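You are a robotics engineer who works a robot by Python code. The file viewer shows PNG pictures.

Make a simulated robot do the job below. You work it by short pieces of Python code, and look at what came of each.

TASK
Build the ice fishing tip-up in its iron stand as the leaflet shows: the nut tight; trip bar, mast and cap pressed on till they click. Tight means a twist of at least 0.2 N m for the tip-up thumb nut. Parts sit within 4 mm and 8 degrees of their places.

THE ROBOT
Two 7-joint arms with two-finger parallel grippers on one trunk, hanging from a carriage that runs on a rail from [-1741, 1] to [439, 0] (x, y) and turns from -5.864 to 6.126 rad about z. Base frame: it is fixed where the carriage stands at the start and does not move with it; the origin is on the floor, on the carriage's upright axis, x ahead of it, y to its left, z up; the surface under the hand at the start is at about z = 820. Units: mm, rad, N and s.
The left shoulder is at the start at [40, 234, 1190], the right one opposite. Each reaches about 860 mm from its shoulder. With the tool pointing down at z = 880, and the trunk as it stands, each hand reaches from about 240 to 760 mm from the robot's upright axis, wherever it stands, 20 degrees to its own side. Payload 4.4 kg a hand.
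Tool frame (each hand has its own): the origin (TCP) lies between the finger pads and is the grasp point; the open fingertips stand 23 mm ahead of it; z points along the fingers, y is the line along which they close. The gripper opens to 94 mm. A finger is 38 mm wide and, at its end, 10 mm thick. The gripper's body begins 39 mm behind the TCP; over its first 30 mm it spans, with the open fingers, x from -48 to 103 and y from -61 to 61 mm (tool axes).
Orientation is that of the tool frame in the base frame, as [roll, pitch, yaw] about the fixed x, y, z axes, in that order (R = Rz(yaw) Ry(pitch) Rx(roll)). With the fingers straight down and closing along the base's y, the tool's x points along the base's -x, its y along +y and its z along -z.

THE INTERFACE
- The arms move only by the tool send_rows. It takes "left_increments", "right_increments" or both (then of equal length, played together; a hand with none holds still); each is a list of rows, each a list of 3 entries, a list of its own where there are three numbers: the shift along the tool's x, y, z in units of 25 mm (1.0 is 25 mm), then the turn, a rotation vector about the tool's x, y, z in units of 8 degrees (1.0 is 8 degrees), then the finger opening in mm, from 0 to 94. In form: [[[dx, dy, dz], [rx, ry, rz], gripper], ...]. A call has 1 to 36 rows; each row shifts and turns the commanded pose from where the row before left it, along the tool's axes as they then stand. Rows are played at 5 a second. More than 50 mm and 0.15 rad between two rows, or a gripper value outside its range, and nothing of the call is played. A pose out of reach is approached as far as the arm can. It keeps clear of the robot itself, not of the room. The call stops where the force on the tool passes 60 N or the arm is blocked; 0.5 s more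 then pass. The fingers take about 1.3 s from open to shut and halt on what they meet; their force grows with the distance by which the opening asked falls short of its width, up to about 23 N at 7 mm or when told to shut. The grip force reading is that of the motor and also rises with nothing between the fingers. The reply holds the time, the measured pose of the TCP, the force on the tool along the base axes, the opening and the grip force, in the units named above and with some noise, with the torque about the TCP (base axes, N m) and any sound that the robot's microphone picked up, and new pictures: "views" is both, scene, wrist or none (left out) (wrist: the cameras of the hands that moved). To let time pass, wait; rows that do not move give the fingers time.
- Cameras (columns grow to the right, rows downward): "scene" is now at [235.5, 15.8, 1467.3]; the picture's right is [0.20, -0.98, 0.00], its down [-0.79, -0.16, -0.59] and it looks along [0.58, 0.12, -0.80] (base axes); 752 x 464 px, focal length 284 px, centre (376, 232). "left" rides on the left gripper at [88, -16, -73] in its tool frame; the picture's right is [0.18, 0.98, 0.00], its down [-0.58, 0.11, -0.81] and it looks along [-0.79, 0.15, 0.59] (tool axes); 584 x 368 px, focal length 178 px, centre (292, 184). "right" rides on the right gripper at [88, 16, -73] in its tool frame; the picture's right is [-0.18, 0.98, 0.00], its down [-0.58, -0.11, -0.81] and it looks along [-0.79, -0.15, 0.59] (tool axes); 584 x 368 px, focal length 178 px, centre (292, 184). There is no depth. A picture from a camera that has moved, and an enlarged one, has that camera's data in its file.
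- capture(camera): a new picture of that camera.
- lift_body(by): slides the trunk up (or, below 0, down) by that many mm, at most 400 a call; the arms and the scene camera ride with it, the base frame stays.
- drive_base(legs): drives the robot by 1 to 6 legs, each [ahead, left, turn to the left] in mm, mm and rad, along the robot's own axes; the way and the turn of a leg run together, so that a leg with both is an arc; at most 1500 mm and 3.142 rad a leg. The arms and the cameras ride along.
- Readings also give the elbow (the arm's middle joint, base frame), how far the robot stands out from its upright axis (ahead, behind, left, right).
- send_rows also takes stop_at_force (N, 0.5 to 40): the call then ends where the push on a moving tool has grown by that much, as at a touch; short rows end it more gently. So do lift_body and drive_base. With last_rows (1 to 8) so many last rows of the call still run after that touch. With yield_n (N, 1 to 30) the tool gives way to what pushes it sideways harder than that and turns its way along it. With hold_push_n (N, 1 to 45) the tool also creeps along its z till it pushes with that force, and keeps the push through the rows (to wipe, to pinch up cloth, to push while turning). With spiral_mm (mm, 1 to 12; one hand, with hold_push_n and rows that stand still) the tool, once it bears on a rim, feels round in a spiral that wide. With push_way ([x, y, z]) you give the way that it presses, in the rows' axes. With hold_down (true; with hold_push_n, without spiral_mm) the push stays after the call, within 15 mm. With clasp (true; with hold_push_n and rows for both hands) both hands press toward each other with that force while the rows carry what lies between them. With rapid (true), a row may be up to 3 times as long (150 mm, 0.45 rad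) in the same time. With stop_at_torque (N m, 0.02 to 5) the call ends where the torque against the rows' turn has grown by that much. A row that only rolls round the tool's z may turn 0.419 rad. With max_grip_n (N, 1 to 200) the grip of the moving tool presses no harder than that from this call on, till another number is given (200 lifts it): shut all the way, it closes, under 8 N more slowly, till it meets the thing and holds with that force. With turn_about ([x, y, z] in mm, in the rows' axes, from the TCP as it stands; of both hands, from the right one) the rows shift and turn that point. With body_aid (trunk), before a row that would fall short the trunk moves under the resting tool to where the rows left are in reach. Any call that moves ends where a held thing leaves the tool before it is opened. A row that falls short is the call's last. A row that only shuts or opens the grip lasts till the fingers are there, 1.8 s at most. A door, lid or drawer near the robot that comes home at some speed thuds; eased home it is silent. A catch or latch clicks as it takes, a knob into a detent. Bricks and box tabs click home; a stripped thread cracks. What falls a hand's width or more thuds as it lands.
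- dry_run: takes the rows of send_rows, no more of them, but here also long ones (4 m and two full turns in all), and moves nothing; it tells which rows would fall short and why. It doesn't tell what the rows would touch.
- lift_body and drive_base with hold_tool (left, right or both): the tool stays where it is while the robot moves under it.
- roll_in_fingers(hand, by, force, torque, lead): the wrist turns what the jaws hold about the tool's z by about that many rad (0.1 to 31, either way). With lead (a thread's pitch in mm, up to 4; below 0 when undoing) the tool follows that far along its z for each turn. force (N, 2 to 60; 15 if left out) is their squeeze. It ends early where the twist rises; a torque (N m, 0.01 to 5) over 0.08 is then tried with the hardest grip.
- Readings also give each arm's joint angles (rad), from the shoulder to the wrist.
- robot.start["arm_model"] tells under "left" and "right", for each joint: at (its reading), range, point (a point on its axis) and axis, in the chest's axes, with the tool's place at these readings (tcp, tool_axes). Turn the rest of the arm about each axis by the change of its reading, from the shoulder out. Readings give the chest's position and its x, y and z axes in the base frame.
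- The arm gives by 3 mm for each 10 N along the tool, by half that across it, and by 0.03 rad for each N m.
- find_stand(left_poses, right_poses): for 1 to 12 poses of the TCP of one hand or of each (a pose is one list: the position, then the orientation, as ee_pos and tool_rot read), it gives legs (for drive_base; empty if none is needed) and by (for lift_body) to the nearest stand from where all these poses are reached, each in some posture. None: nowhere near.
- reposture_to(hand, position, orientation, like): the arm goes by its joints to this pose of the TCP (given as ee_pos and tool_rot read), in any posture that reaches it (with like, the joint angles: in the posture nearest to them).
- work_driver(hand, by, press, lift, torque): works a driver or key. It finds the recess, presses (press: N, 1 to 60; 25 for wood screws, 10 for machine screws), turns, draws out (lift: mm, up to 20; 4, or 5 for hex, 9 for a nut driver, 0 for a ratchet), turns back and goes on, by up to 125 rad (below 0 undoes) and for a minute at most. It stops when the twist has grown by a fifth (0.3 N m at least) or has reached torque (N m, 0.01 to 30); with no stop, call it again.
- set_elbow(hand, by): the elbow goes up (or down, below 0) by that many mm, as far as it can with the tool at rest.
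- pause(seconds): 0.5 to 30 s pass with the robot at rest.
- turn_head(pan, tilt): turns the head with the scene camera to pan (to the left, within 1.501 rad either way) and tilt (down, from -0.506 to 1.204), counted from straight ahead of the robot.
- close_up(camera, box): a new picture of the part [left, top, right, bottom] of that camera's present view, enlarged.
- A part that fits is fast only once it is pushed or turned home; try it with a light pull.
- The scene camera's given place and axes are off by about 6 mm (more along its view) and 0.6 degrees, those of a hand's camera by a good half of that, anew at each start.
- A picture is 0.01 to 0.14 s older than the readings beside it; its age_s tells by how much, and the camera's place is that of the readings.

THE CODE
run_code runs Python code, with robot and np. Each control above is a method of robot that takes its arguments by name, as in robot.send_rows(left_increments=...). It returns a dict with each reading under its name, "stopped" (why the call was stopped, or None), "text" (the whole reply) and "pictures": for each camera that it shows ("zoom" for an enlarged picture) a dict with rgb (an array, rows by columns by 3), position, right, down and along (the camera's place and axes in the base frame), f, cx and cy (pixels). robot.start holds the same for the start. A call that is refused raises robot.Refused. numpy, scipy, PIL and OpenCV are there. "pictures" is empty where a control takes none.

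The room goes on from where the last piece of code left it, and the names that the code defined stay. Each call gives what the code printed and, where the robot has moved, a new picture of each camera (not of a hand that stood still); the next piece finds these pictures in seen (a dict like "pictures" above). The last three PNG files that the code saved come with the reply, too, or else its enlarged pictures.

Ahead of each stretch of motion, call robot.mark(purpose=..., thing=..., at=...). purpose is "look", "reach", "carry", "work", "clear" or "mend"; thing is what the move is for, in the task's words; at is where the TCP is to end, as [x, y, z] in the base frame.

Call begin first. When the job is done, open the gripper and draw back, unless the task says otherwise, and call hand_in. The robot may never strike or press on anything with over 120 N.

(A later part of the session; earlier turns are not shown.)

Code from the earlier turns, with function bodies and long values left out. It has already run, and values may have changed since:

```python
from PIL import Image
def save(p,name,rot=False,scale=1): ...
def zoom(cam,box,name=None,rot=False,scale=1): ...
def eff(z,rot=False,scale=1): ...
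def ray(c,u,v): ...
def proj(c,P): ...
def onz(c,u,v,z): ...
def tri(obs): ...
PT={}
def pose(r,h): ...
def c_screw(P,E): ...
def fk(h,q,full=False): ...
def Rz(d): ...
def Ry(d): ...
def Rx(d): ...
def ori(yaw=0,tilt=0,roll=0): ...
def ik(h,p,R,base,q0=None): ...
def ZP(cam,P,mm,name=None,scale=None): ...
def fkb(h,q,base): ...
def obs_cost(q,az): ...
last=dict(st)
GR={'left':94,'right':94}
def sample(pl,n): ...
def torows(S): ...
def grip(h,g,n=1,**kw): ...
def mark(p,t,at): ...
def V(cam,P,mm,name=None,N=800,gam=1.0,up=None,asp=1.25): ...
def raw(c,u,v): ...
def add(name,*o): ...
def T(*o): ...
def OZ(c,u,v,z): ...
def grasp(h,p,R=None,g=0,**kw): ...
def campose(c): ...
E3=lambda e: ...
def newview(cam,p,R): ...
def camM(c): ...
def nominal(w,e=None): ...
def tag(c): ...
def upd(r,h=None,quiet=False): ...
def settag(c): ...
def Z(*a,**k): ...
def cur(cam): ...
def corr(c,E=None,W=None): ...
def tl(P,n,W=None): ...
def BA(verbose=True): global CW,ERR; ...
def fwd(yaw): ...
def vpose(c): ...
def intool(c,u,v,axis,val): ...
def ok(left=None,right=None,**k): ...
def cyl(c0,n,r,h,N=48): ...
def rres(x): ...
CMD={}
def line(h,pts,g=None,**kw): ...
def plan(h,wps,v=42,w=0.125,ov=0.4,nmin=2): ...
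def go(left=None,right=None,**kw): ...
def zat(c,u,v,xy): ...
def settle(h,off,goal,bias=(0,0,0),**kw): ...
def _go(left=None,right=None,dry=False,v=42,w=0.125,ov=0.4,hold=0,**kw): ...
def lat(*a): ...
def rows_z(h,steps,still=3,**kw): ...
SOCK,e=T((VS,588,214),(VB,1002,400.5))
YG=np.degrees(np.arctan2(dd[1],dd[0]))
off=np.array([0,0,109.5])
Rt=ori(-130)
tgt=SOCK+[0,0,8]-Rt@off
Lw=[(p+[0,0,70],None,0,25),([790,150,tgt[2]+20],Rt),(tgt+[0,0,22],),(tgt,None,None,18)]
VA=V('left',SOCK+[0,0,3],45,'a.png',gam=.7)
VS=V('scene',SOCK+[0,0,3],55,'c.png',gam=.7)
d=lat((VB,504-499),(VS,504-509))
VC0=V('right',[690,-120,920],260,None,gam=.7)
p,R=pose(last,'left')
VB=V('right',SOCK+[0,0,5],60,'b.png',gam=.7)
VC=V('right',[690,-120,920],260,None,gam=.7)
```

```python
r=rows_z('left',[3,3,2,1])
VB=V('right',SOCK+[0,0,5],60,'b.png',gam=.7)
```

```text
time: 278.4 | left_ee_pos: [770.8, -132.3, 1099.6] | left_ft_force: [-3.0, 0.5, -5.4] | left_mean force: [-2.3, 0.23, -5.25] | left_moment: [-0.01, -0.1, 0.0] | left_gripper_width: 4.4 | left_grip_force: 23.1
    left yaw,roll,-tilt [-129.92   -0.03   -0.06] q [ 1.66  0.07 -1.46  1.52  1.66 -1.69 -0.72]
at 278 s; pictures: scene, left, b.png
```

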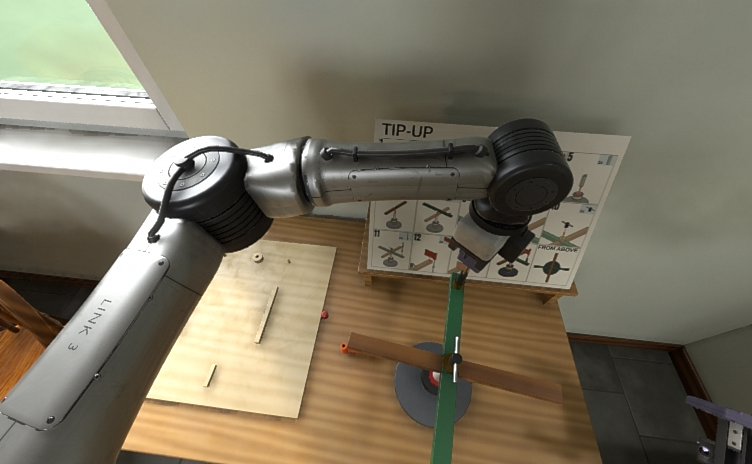

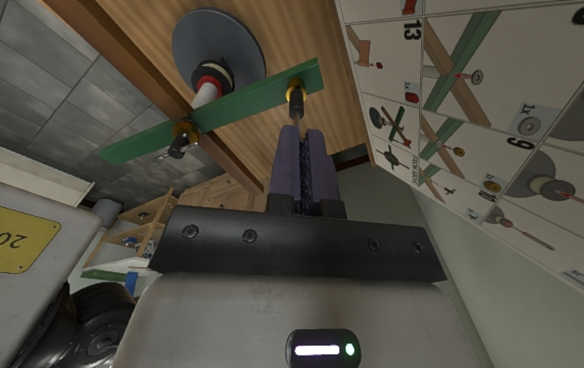

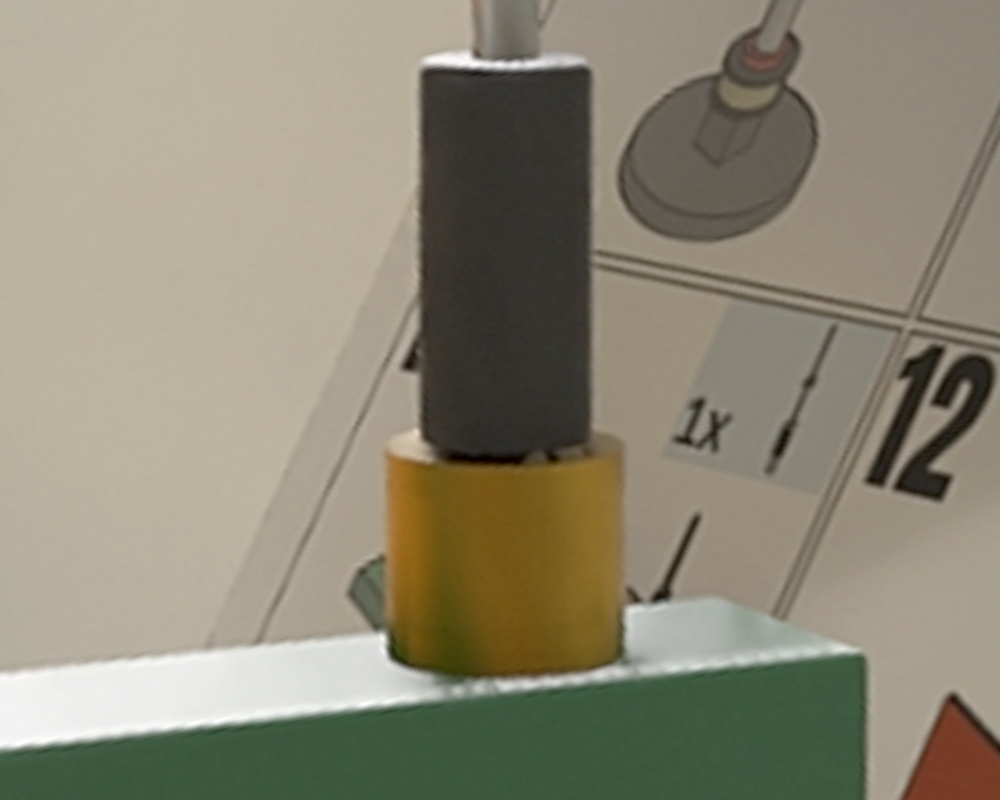

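```python
p,R=pose(last,'left');mark('clear','mast',p+[0,0,70])
r=robot.send_rows(left_increments=[[[0,0,4.2/25],[0,0,0],0],[[0,0,0],[0,0,0],30]]);GR['left']=30;upd(r,'left');CMD.clear()
p,R=pose(last,'left');df=PT['flag_tt']-PT['flag'];yf=np.degrees(np.arctan2(df[1],df[0]));print(yf)
Rf=ori(yf,14);gf=PT['flag']-[0,0,20]-Rf@[-9,0,23];print(gf)
Lw=[(p+[0,0,78],None,34,28),([700,135,1120],Rf),(gf+[3,36,105],),(gf+[0,8,30],None,None,20)]
be=np.array([672.7,44,990])
for a in sample(plan('left',Lw,ov=.33),22): print(a[0],'brown end in tool',a[1].T@(be-a[0]),'mast top',a[1].T@([771.5,-132.3,1125.5]-a[0]))
print(ok(Lw,ov=.33))
```

```text
time: 279.5 | left_ee_pos: [770.6, -133.0, 1098.6] | left_ft_force: [0.3, -0.1, 0.3] | left_moment: [-0.04, 0.02, 0.01] | left_gripper_width: 30.2 | left_grip_force: 0.1
    left yaw,roll,-tilt [-129.92   -0.03   -0.06] q [ 1.66  0.07 -1.48  1.52  1.66 -1.68 -0.72]
-90.67764934545548
[678.21  83.21 861.05]
[ 770.6 -133.  1098.6] brown end in tool [  73.02 -188.61  108.64] mast top [  1.09   0.23 -26.9 ]
[ 770.6  -133.   1106.67] brown end in tool [  73.03 -188.6   116.71] mast top [  1.1    0.23 -18.83]
[ 770.6  -133.   1125.93] brown end in tool [  73.05 -188.59  135.97] mast top [1.11 0.24 0.43]
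[ 770.6  -133.   1148.96] brown end in tool [  73.07 -188.58  159.  ] mast top [ 1.14  0.25 23.46]
[ 769.76 -129.8  1167.65] brown end in tool [  73.18 -185.46  177.3 ] mast top [-0.66  2.92 42.15]
[ 765.46 -113.48 1172.48] brown end in tool [  73.01 -169.87  180.32] mast top [-10.52  15.93  47.26]
[ 758.28  -86.25 1166.73] brown end in tool [  69.77 -144.86  172.25] mast top [-29.57  35.74  42.94]
[ 749.1   -51.38 1159.36] brown end in tool [  60.66 -115.16  163.33] mast top [-58.18  57.16  39.29]
[ 738.77  -12.17 1151.08] brown end in tool [ 44.39 -85.7  155.41] mast top [-95.22  75.21  37.86]
[ 728.16   28.11 1142.57] brown end in tool [ 21.95 -60.72 149.79] mast top [-137.46   86.32   39.46]
[ 718.13   66.18 1134.53] brown end in tool [ -3.61 -42.79 146.97] mast top [-180.08   89.26   43.91]
[ 709.54   98.76 1127.63] brown end in tool [-28.06 -32.29 146.52] mast top [-217.73   85.62   49.95]
[ 702.17  121.64 1113.55] brown end in tool [-48.15 -26.52 138.34] mast top [-246.58   80.34   46.65]
[ 696.39  131.13 1089.06] brown end in tool [-60.95 -22.52 117.23] mast top [-263.42   78.69   27.97]
[ 692.57  128.76 1059.13] brown end in tool [-65.74 -18.87  87.64] mast top [-268.43   82.01   -1.47]
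[ 688.62  125.44 1026.77] brown end in tool [-70.3  -14.96  55.42] mast top [-273.     85.92  -33.69]
[684.99 122.38 997.01] brown end in tool [-74.49 -11.36  25.8 ] mast top [-277.19   89.51  -63.31]
[682.12 118.35 970.28] brown end in tool [-77.01  -8.54  -1.12] mast top [-279.71   92.34  -90.23]
[680.48 112.33 947.65] brown end in tool [-76.63  -6.97 -24.54] mast top [-279.33   93.91 -113.65]
[679.75 105.53 929.43] brown end in tool [-74.44  -6.32 -43.87] mast top [-277.13   94.56 -132.98]
[679.01  98.66 911.02] brown end in tool [-72.21  -5.66 -63.4 ] mast top [-274.91   95.21 -152.51]
[678.44  93.34 896.77] brown end in tool [-70.49  -5.16 -78.51] mast top [-273.19   95.72 -167.62]
[678.21  91.21 891.05] brown end in tool [-69.8   -4.95 -84.57] mast top [-272.5    95.92 -173.68]
True
at 280 s; pictures: scene, left
```

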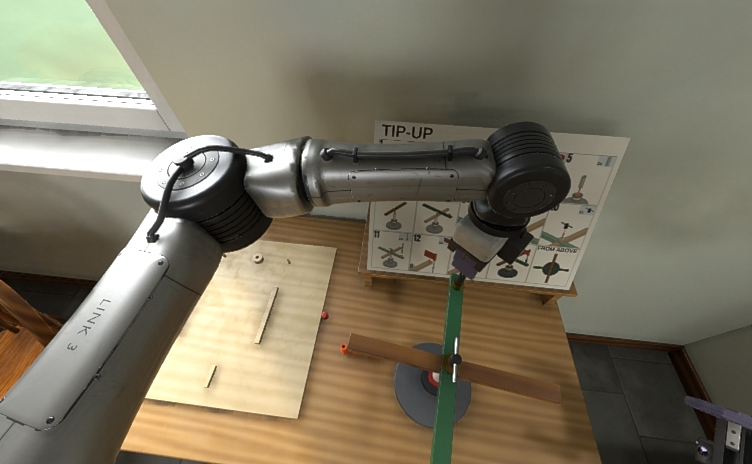

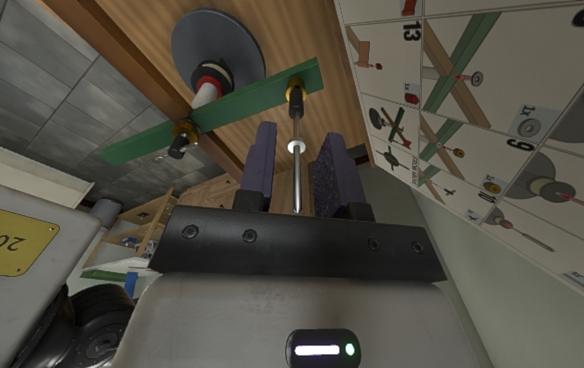

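```python
mark('reach','flag',gf);go(Lw,ov=.33)
VA=V('left',PT['flag']+[0,-10,0],110,'a.png',gam=.8);VB=V('right',[771.5,-132.3,1065],150,'b.png',gam=.7,N=1000,asp=.8);VS=V('scene',[771.5,-132.3,1065],110,'c.png',gam=.7,N=1000,asp=.8)
```

```text
23 rows
time: 284.4 | left_ee_pos: [678.7, 92.7, 891.8] | left_ft_force: [0.2, -0.3, 0.3] | left_moment: [-0.01, 0.01, 0.01] | left_gripper_width: 34.4 | left_grip_force: 0.1
    left yaw,roll,-tilt [-90.91  -0.03 -13.92] q [ 1.19  0.82 -1.59  2.25  1.19 -1.26 -0.04]
   err [0.49 1.49 0.75]
at 284 s; pictures: scene, left, a.png, b.png, c.png
```

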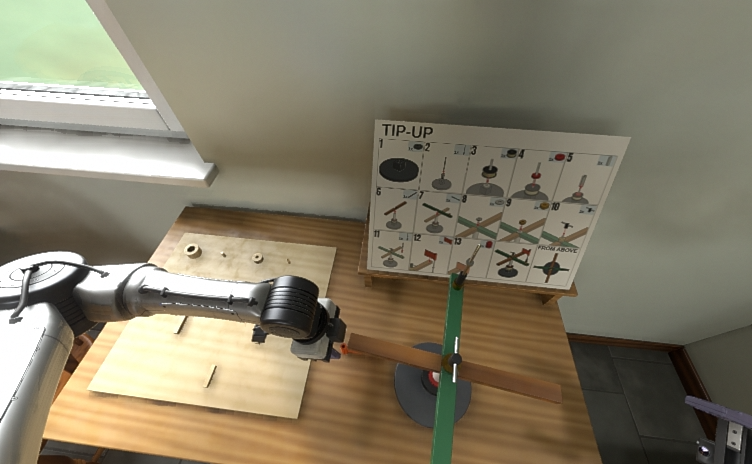

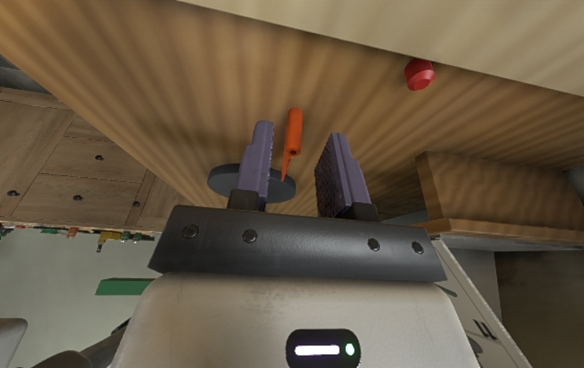

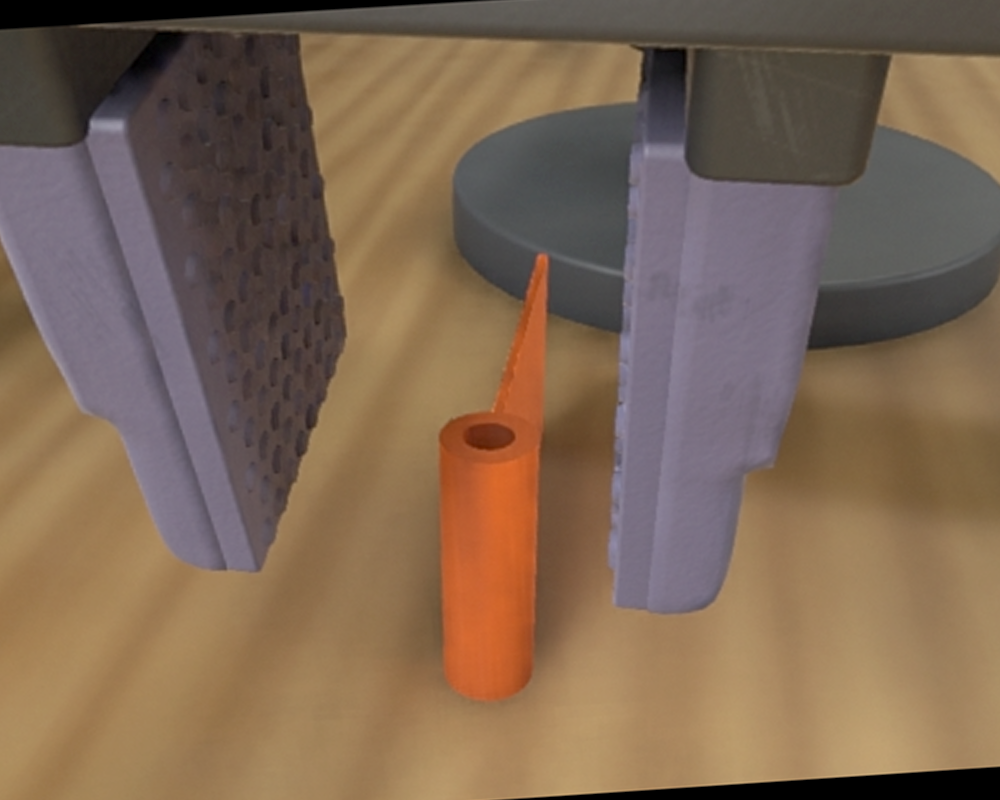

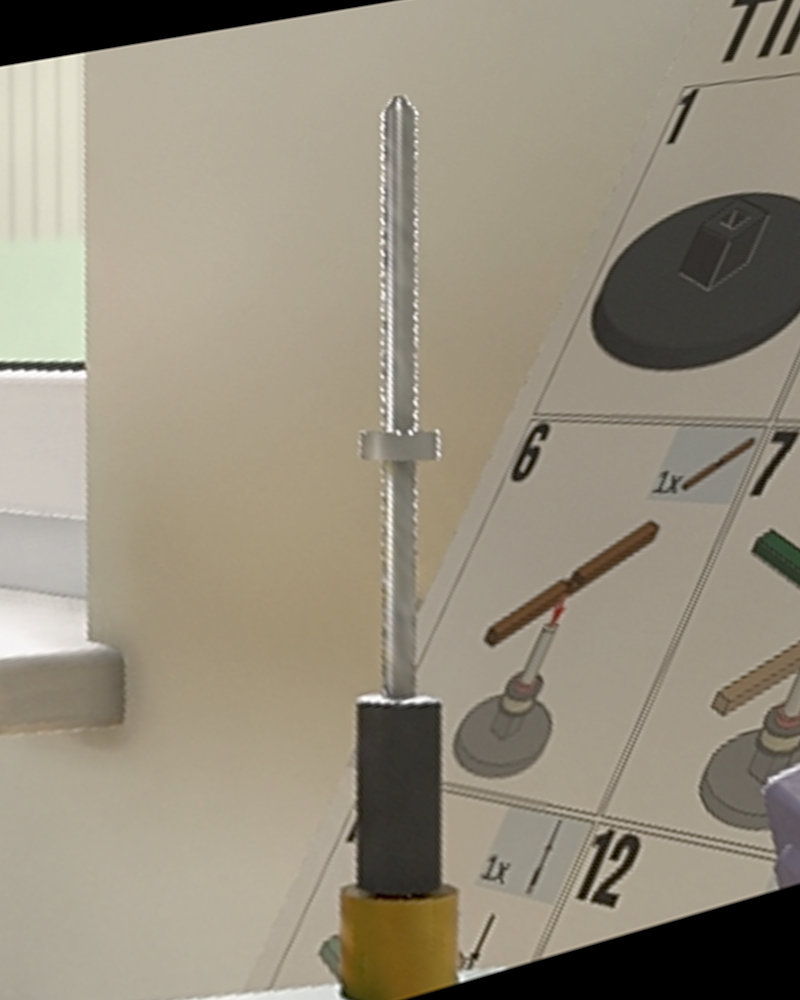

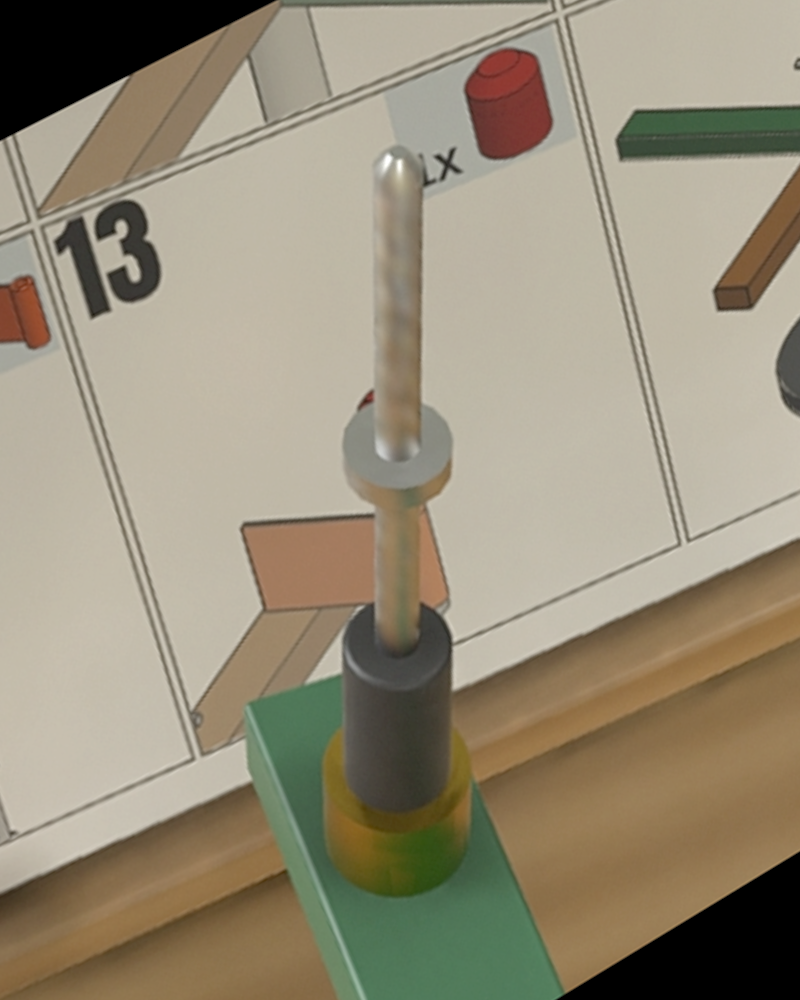

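```python
MT,e=T((VB,399.5,95),(VS,398,153));MC,e2=T((VB,400,431),(VS,398,445));print(MT,e,MC,e2,'socket top',zat(VB,399,890,MC))
VCAP2=V('left',PT['cap']+[0,0,-6],40,'c.png',gam=.8)
p,R=pose(last,'left');fc=OZ(VA,489,436,860.6);print(fc,OZ(VA,542,256,858.4),'bottom',zat(VA,488.5,670,fc))
d=fc-[0,0,20]-R@[-8.5,0,23]-p;print(d)
r=line('left',[(d*[1,.6,.4],5),(d,5)],g=28,stop_at_force=3)
if not r['stopped']: grip('left',0,2)
VA=V('left',PT['flag']+[0,0,-15],80,'a.png',gam=.8);VS=V('scene',[670,55,975],110,'b.png',gam=.8)
```

```text
[ 771.7  -132.15 1125.57] [0.2 0.2] [ 771.68 -132.14 1075.38] [0.07 0.07] socket top [ 771.5  -132.02 1006.03]
[678.35  67.79 860.6 ] [677.61   2.37 858.4 ] bottom [678.63  67.83 819.21]
[ -0.12 -11.12 -30.92]
time: 286.2 | left_ee_pos: [678.7, 81.2, 860.7] | left_ft_force: [0.7, -0.4, -0.8] | left_moment: [0.03, 0.03, 0.01] | left_gripper_width: 28.4 | left_grip_force: 0.1
    left yaw,roll,-tilt [-90.91  -0.03 -13.92] q [ 1.14  0.77 -1.62  2.2   1.12 -1.23 -0.04]
   moved [  0.  -11.5 -31.1] stopped: None
time: 287.4 | left_ee_pos: [678.7, 81.3, 860.7] | left_ft_force: [-0.4, -0.2, 0.1] | left_mean force: [-0.09, -0.03, 0.02] | left_moment: [0.04, 0.01, 0.02] | left_gripper_width: 12.2 | left_grip_force: 23.5
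    left yaw,roll,-tilt [-90.91  -0.03 -13.92] q [ 1.14  0.77 -1.62  2.2   1.12 -1.23 -0.04]
at 287 s; pictures: scene, left, c.png, a.png, b.png
```

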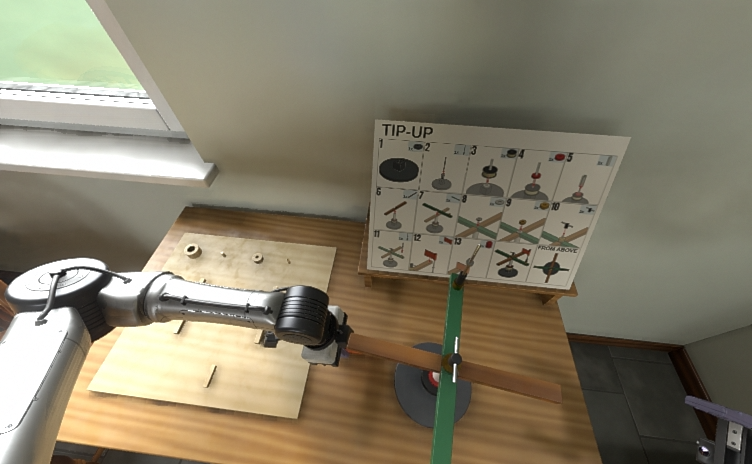

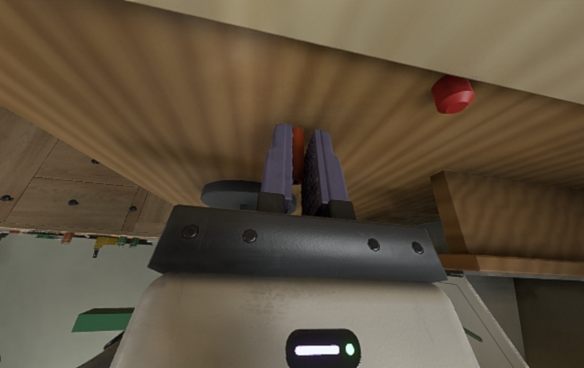

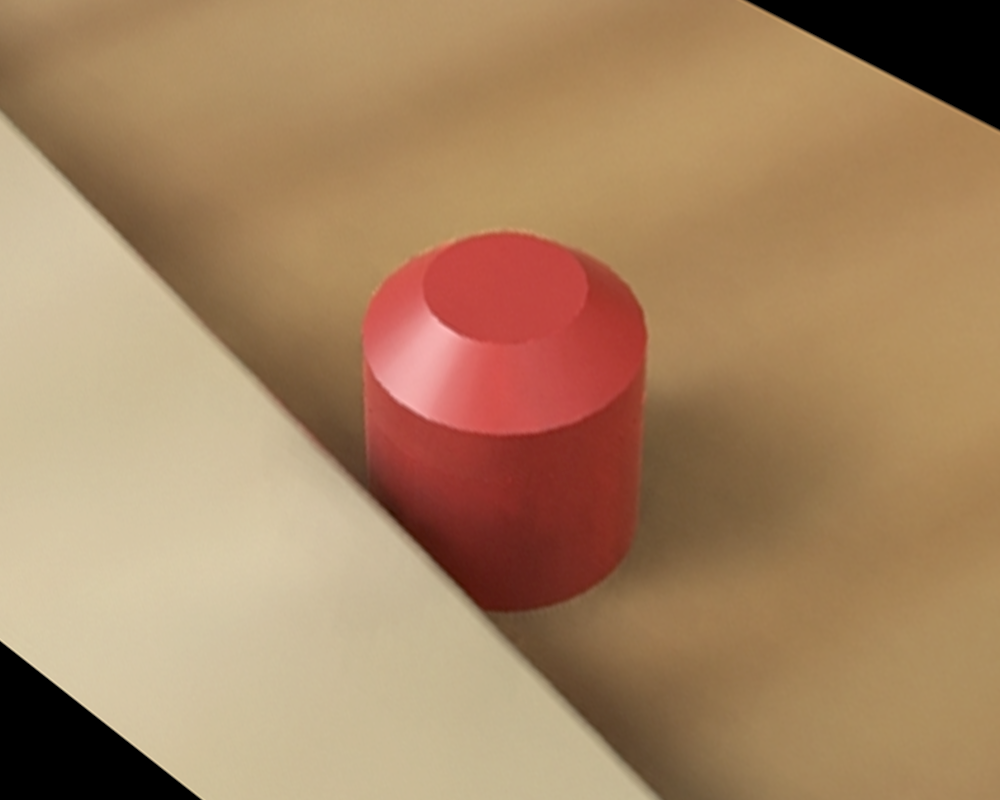

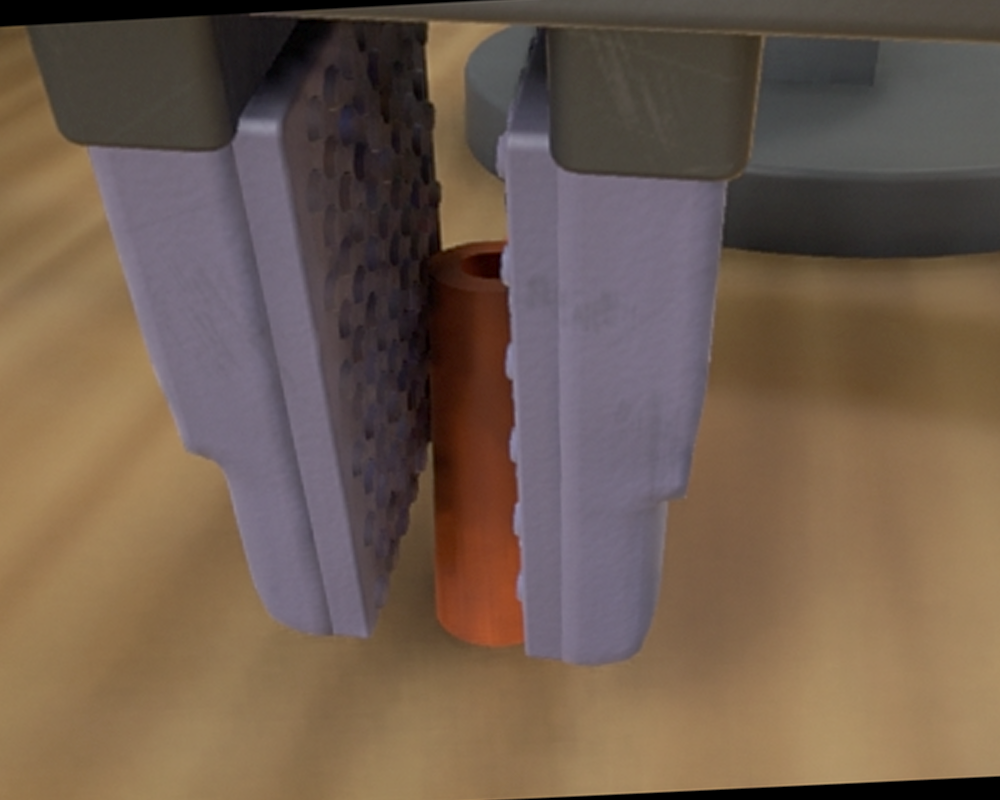

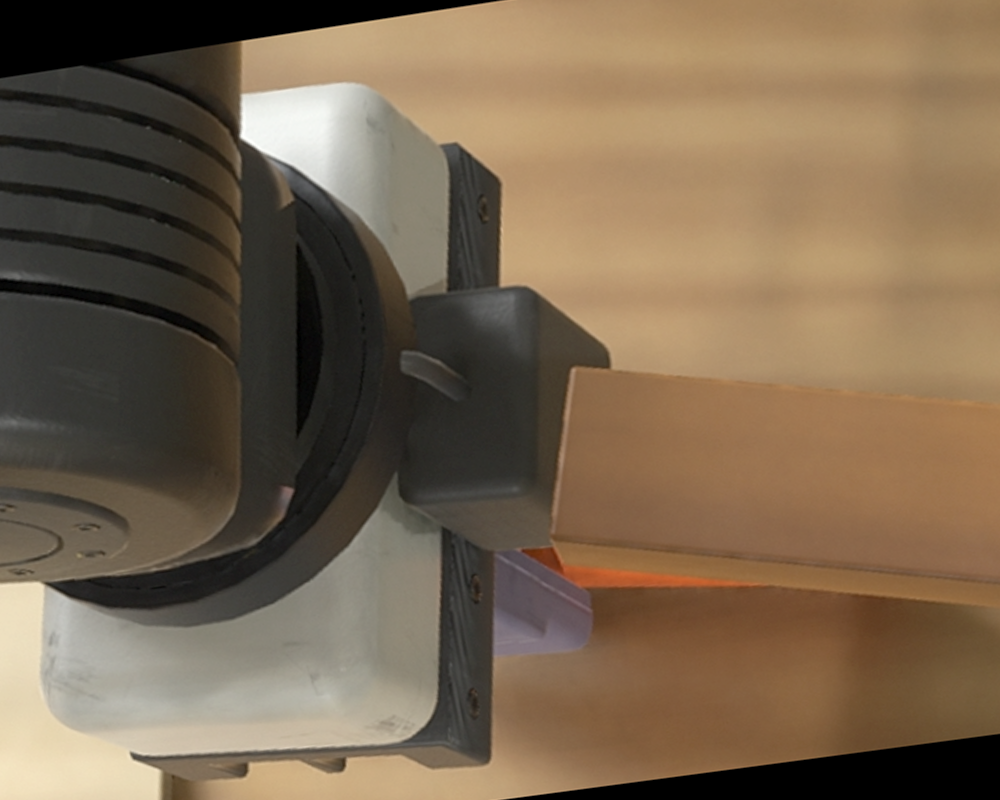

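```python
print(pose(last,'left'))
```

```text
(array([678.7,  81.3, 860.7]), array([[ 0.02,  1.  , -0.  ],
       [ 0.97, -0.02, -0.24],
       [-0.24, -0.  , -0.97]]))
at 287 s; pictures: none, as the robot has not moved
```

```python
a=V('scene',[700,0,950],500,'a.png');b=V('left',[678,60,840],160,'b.png');c=V('right',[730,-60,1000],450,'c.png')
print(MT,MC,YG,fc, last['text'])
```

```text
[ 771.7  -132.15 1125.57] [ 771.68 -132.14 1075.38] -7.913716798596672 [678.35  67.79 860.6 ] time: 287.4
left_ee_pos: [678.7, 81.3, 860.7]
left_tool_rot: [-3.141, 0.243, 1.555]
left_ft_force: [-0.4, -0.2, 0.1]
left_mean force: [-0.09, -0.03, 0.02]
left_moment: [0.04, 0.01, 0.02]
left_gripper_width: 12.2
left_grip_force: 23.5
left_joint angles: [1.138, 0.773, -1.62, 2.199, 1.122, -1.232, -0.037]
left_elbow: [645.7, 444.3, 1066.9]
right_ee_pos: [562.0, -412.0, 1029.8]
right_tool_rot: [0.906, -1.085, -2.712]
right_ft_force: [-0.6, 0.3, -0.4]
right_mean force: [-0.11, -0.07, 0.17]
right_moment: [0.02, -0.01, 0.0]
right_gripper_width: 93.8
right_grip_force: 0.1
right_joint angles: [0.447, 1.655, -1.162, 1.963, 0.309, 1.4, -2.77]
right_elbow: [288.8, -614.4, 1193.8]
left joints allow a turn about the tool's z of: [3.316, -3.491]
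trunk travel left (down, up): [-404.0, 366.0]
robot x, y, heading: [302.0, -3.2, -0.097]
stands out: [419.0, 94.0, 541.0, 675.0]
chest position: [298.5, -0.2, 1186.6]
chest axes: [[0.9953, -0.0967, 0.0], [0.0967, 0.9953, 0.0], [0.0, 0.0, 1.0]]
head pan, tilt: [0.206, 0.934]
at 287 s; pictures: a.png, b.png, c.png
```

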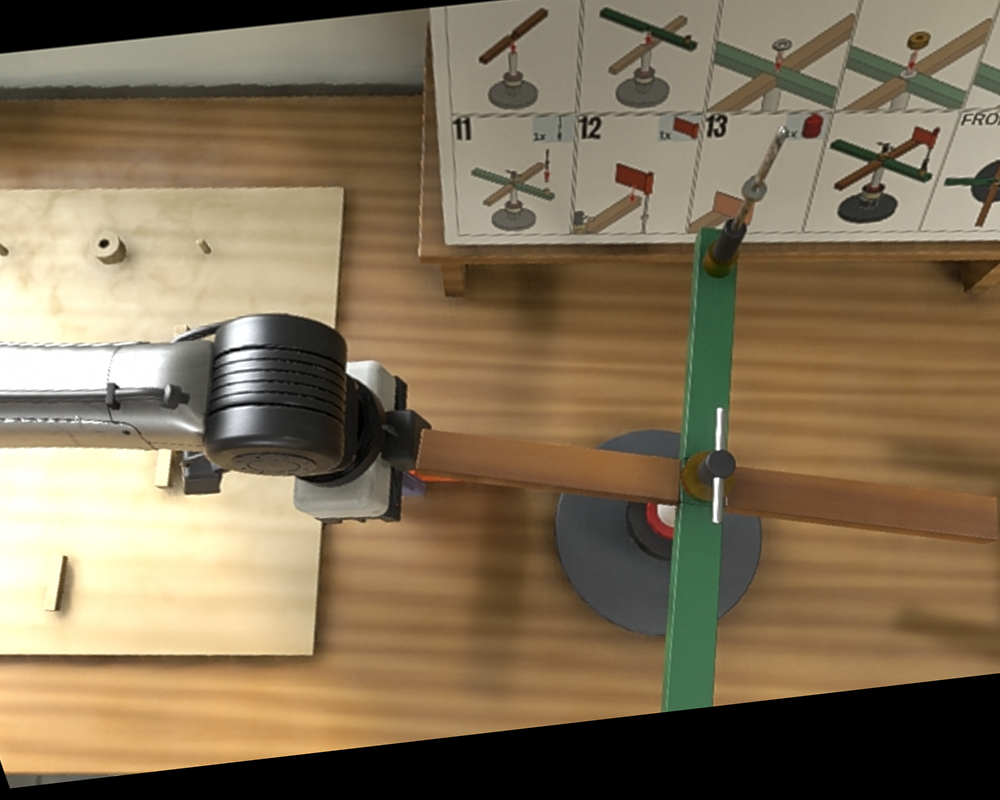

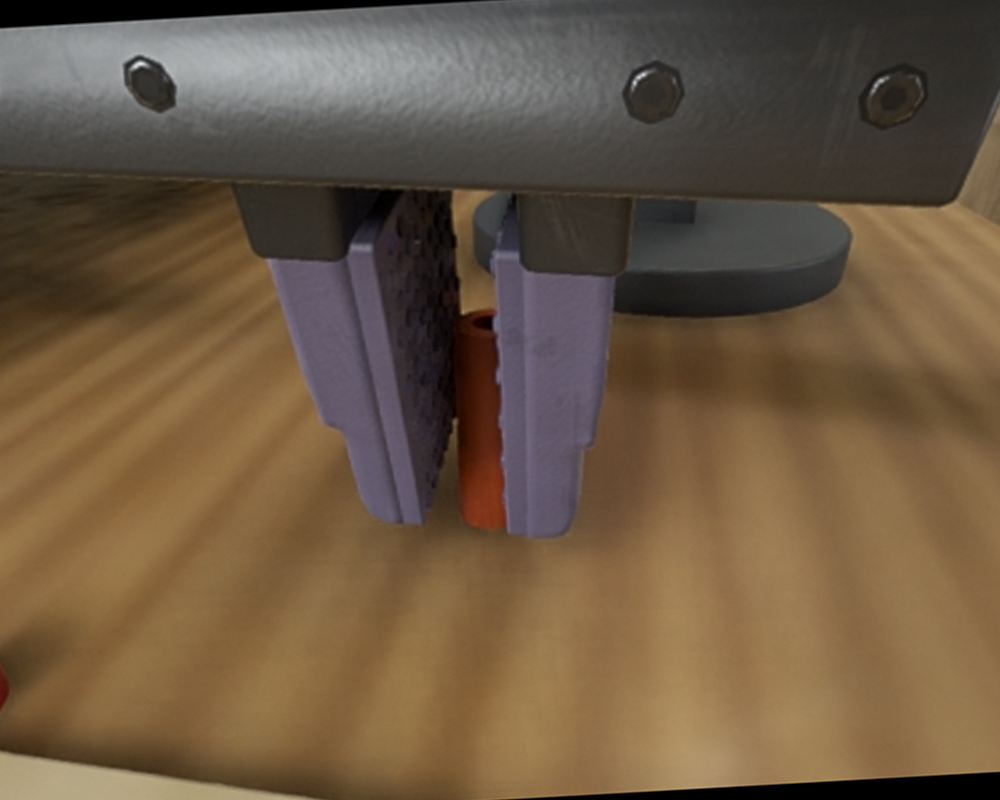

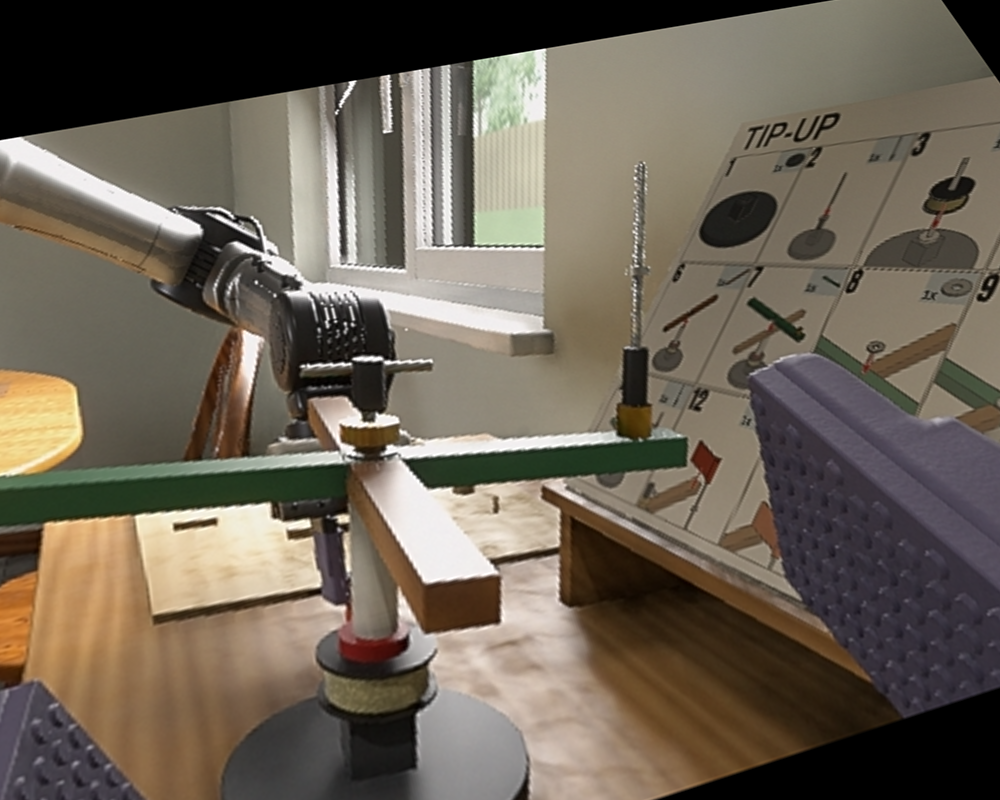

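```python
a=V('scene',[840,-150,965],110,'a.png');b=V('scene',[840,-290,965],130,'b.png')
```

```text
at 287 s; pictures: a.png, b.png
```

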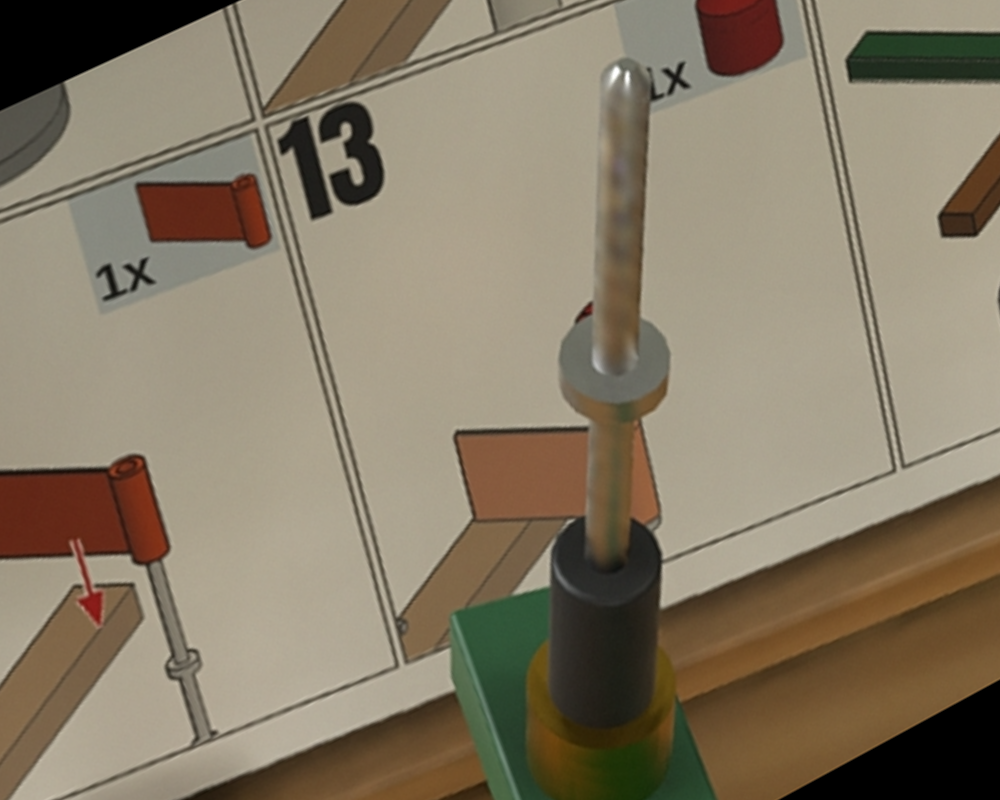

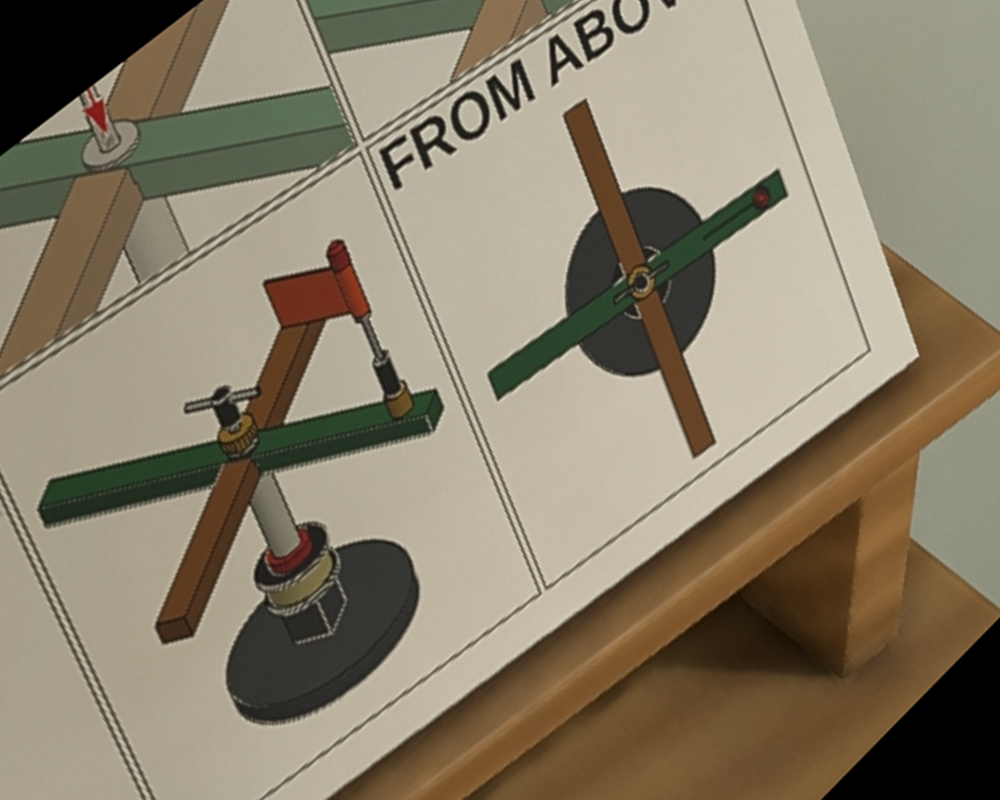

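```python
p,R=pose(last,'left')
OFFF=R.T@(np.array([fc[0],fc[1],819.4])-p);print(OFFF)
RF=Rz(-97.0)@R
tgt=MT+[0,0,12]-RF@OFFF;print(tgt, np.degrees(np.arctan2(-RF[1,0],-RF[0,0])))
Lw=[(p+[30,40,60],R,None,20),(np.array([715,105,1110.]),R,None,40),(tgt+[-8,15,22],RF,None,36),(tgt,RF,None,12)]
S=sample(plan('left',Lw,ov=.4),30)
for q,Rq,g in S: print(np.round(q), np.round(q+Rq@OFFF), round(np.degrees(np.arctan2(-Rq[1,0],-Rq[0,0]))))
print(ok(Lw,ov=.4))
```

```text
[-3.18 -0.11 43.34]
[ 785.06 -134.14 1178.87] 172.09493714284304
[679.  81. 861.] [678.  68. 819.] -91
[681.  85. 866.] [681.  71. 824.] -91
[687.  93. 878.] [687.  79. 836.] -91
[695. 103. 893.] [694.  89. 852.] -91
[702. 112. 910.] [702.  99. 869.] -91
[708. 118. 938.] [708. 104. 897.] -91
[710. 117. 969.] [710. 104. 928.] -91
[ 712.  114. 1003.] [711. 101. 962.] -91
[ 713.  111. 1040.] [712.  97. 998.] -91
[ 714.  107. 1073.] [ 714.   93. 1032.] -91
[ 716.  100. 1100.] [ 715.   87. 1058.] -93
[ 719.   92. 1115.] [ 717.   78. 1073.] -96
[ 721.   82. 1119.] [ 719.   69. 1078.] -101
[ 725.   71. 1124.] [ 721.   58. 1082.] -106
[ 728.   57. 1129.] [ 723.   45. 1088.] -111
[ 732.   42. 1135.] [ 726.   31. 1094.] -118
[ 737.   27. 1142.] [ 729.   16. 1100.] -125
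[ 741.   10. 1148.] [ 732.    0. 1107.] -132
[ 746.   -7. 1155.] [ 736.  -16. 1114.] -139
[ 751.  -24. 1162.] [ 739.  -31. 1121.] -146
[ 755.  -40. 1169.] [ 743.  -46. 1127.] -154
[ 760.  -56. 1175.] [ 747.  -60. 1134.] -161
[ 764.  -71. 1181.] [ 751.  -74. 1140.] -167
[ 767.  -84. 1187.] [ 754.  -86. 1145.] -173
[ 771.  -96. 1191.] [ 757.  -97. 1150.] -178
[ 773. -106. 1195.] [ 760. -105. 1154.] 178
[ 775. -113. 1198.] [ 762. -112. 1157.] 175
[ 777. -118. 1199.] [ 764. -117. 1158.] 173
[ 780. -125. 1193.] [ 767. -123. 1151.] 172
[ 784. -131. 1183.] [ 770. -129. 1142.] 172
[ 785. -134. 1179.] [ 772. -132. 1137.] 172
True
at 287 s; pictures: scene
```

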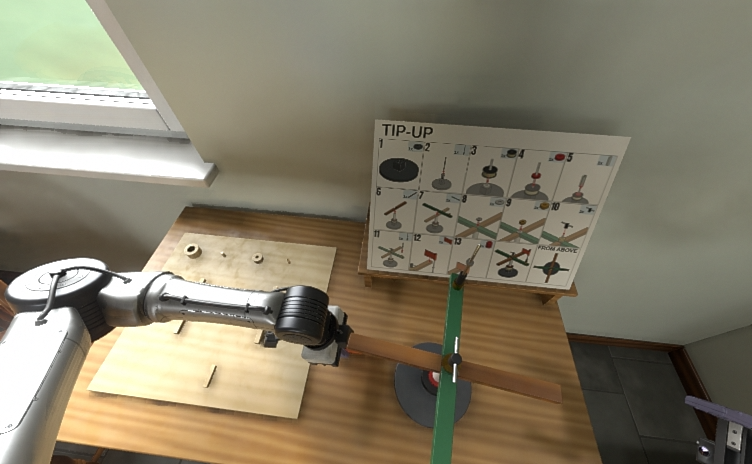

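```python
mark('carry','flag',tgt)
r=go(Lw,ov=.4)
print(last['text'])
P=MT+[0,0,15]
a=V('scene',P,110,'a.png');b=V('left',P,110,'b.png');c=V('right',P,110,'c.png')
```

```text
31 rows
time: 294.1 | left_ee_pos: [786.0, -135.4, 1179.4] | left_ft_force: [0.0, -0.5, -0.6] | left_moment: [0.0, -0.03, 0.01] | left_gripper_width: 12.2 | left_grip_force: 23.3
    left yaw,roll,-tilt [172.09  -0.26 -14.04] q [ 1.82  0.   -1.51  1.21  2.02 -1.8  -1.91]
   err [ 0.94 -1.26  0.53]
time: 294.1
left_ee_pos: [786.0, -135.4, 1179.4]
left_tool_rot: [-3.137, 0.245, -0.137]
left_ft_force: [0.0, -0.5, -0.6]
left_moment: [0.0, -0.03, 0.01]
left_gripper_width: 12.2
left_grip_force: 23.3
left_joint angles: [1.824, 0.002, -1.508, 1.21, 2.021, -1.805, -1.906]
left_elbow: [719.8, 162.7, 1280.5]
right_ee_pos: [562.0, -412.0, 1029.8]
right_tool_rot: [0.906, -1.085, -2.712]
right_ft_force: [-0.1, 0.0, 0.1]
right_moment: [-0.01, 0.03, 0.02]
right_gripper_width: 93.8
right_grip_force: 0.0
right_joint angles: [0.447, 1.655, -1.162, 1.963, 0.309, 1.401, -2.77]
right_elbow: [288.8, -614.4, 1193.8]
left joints allow a turn about the tool's z of: [1.047, -5.236]
trunk travel left (down, up): [-404.0, 366.0]
robot x, y, heading: [302.0, -3.3, -0.097]
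stands out: [630.0, 94.0, 292.0, 675.0]
chest position: [298.5, -0.3, 1186.6]
chest axes: [[0.9953, -0.0967, 0.0], [0.0967, 0.9953, 0.0], [0.0, 0.0, 1.0]]
head pan, tilt: [0.206, 0.934]
at 294 s; pictures: scene, left, a.png, b.png, c.png
```

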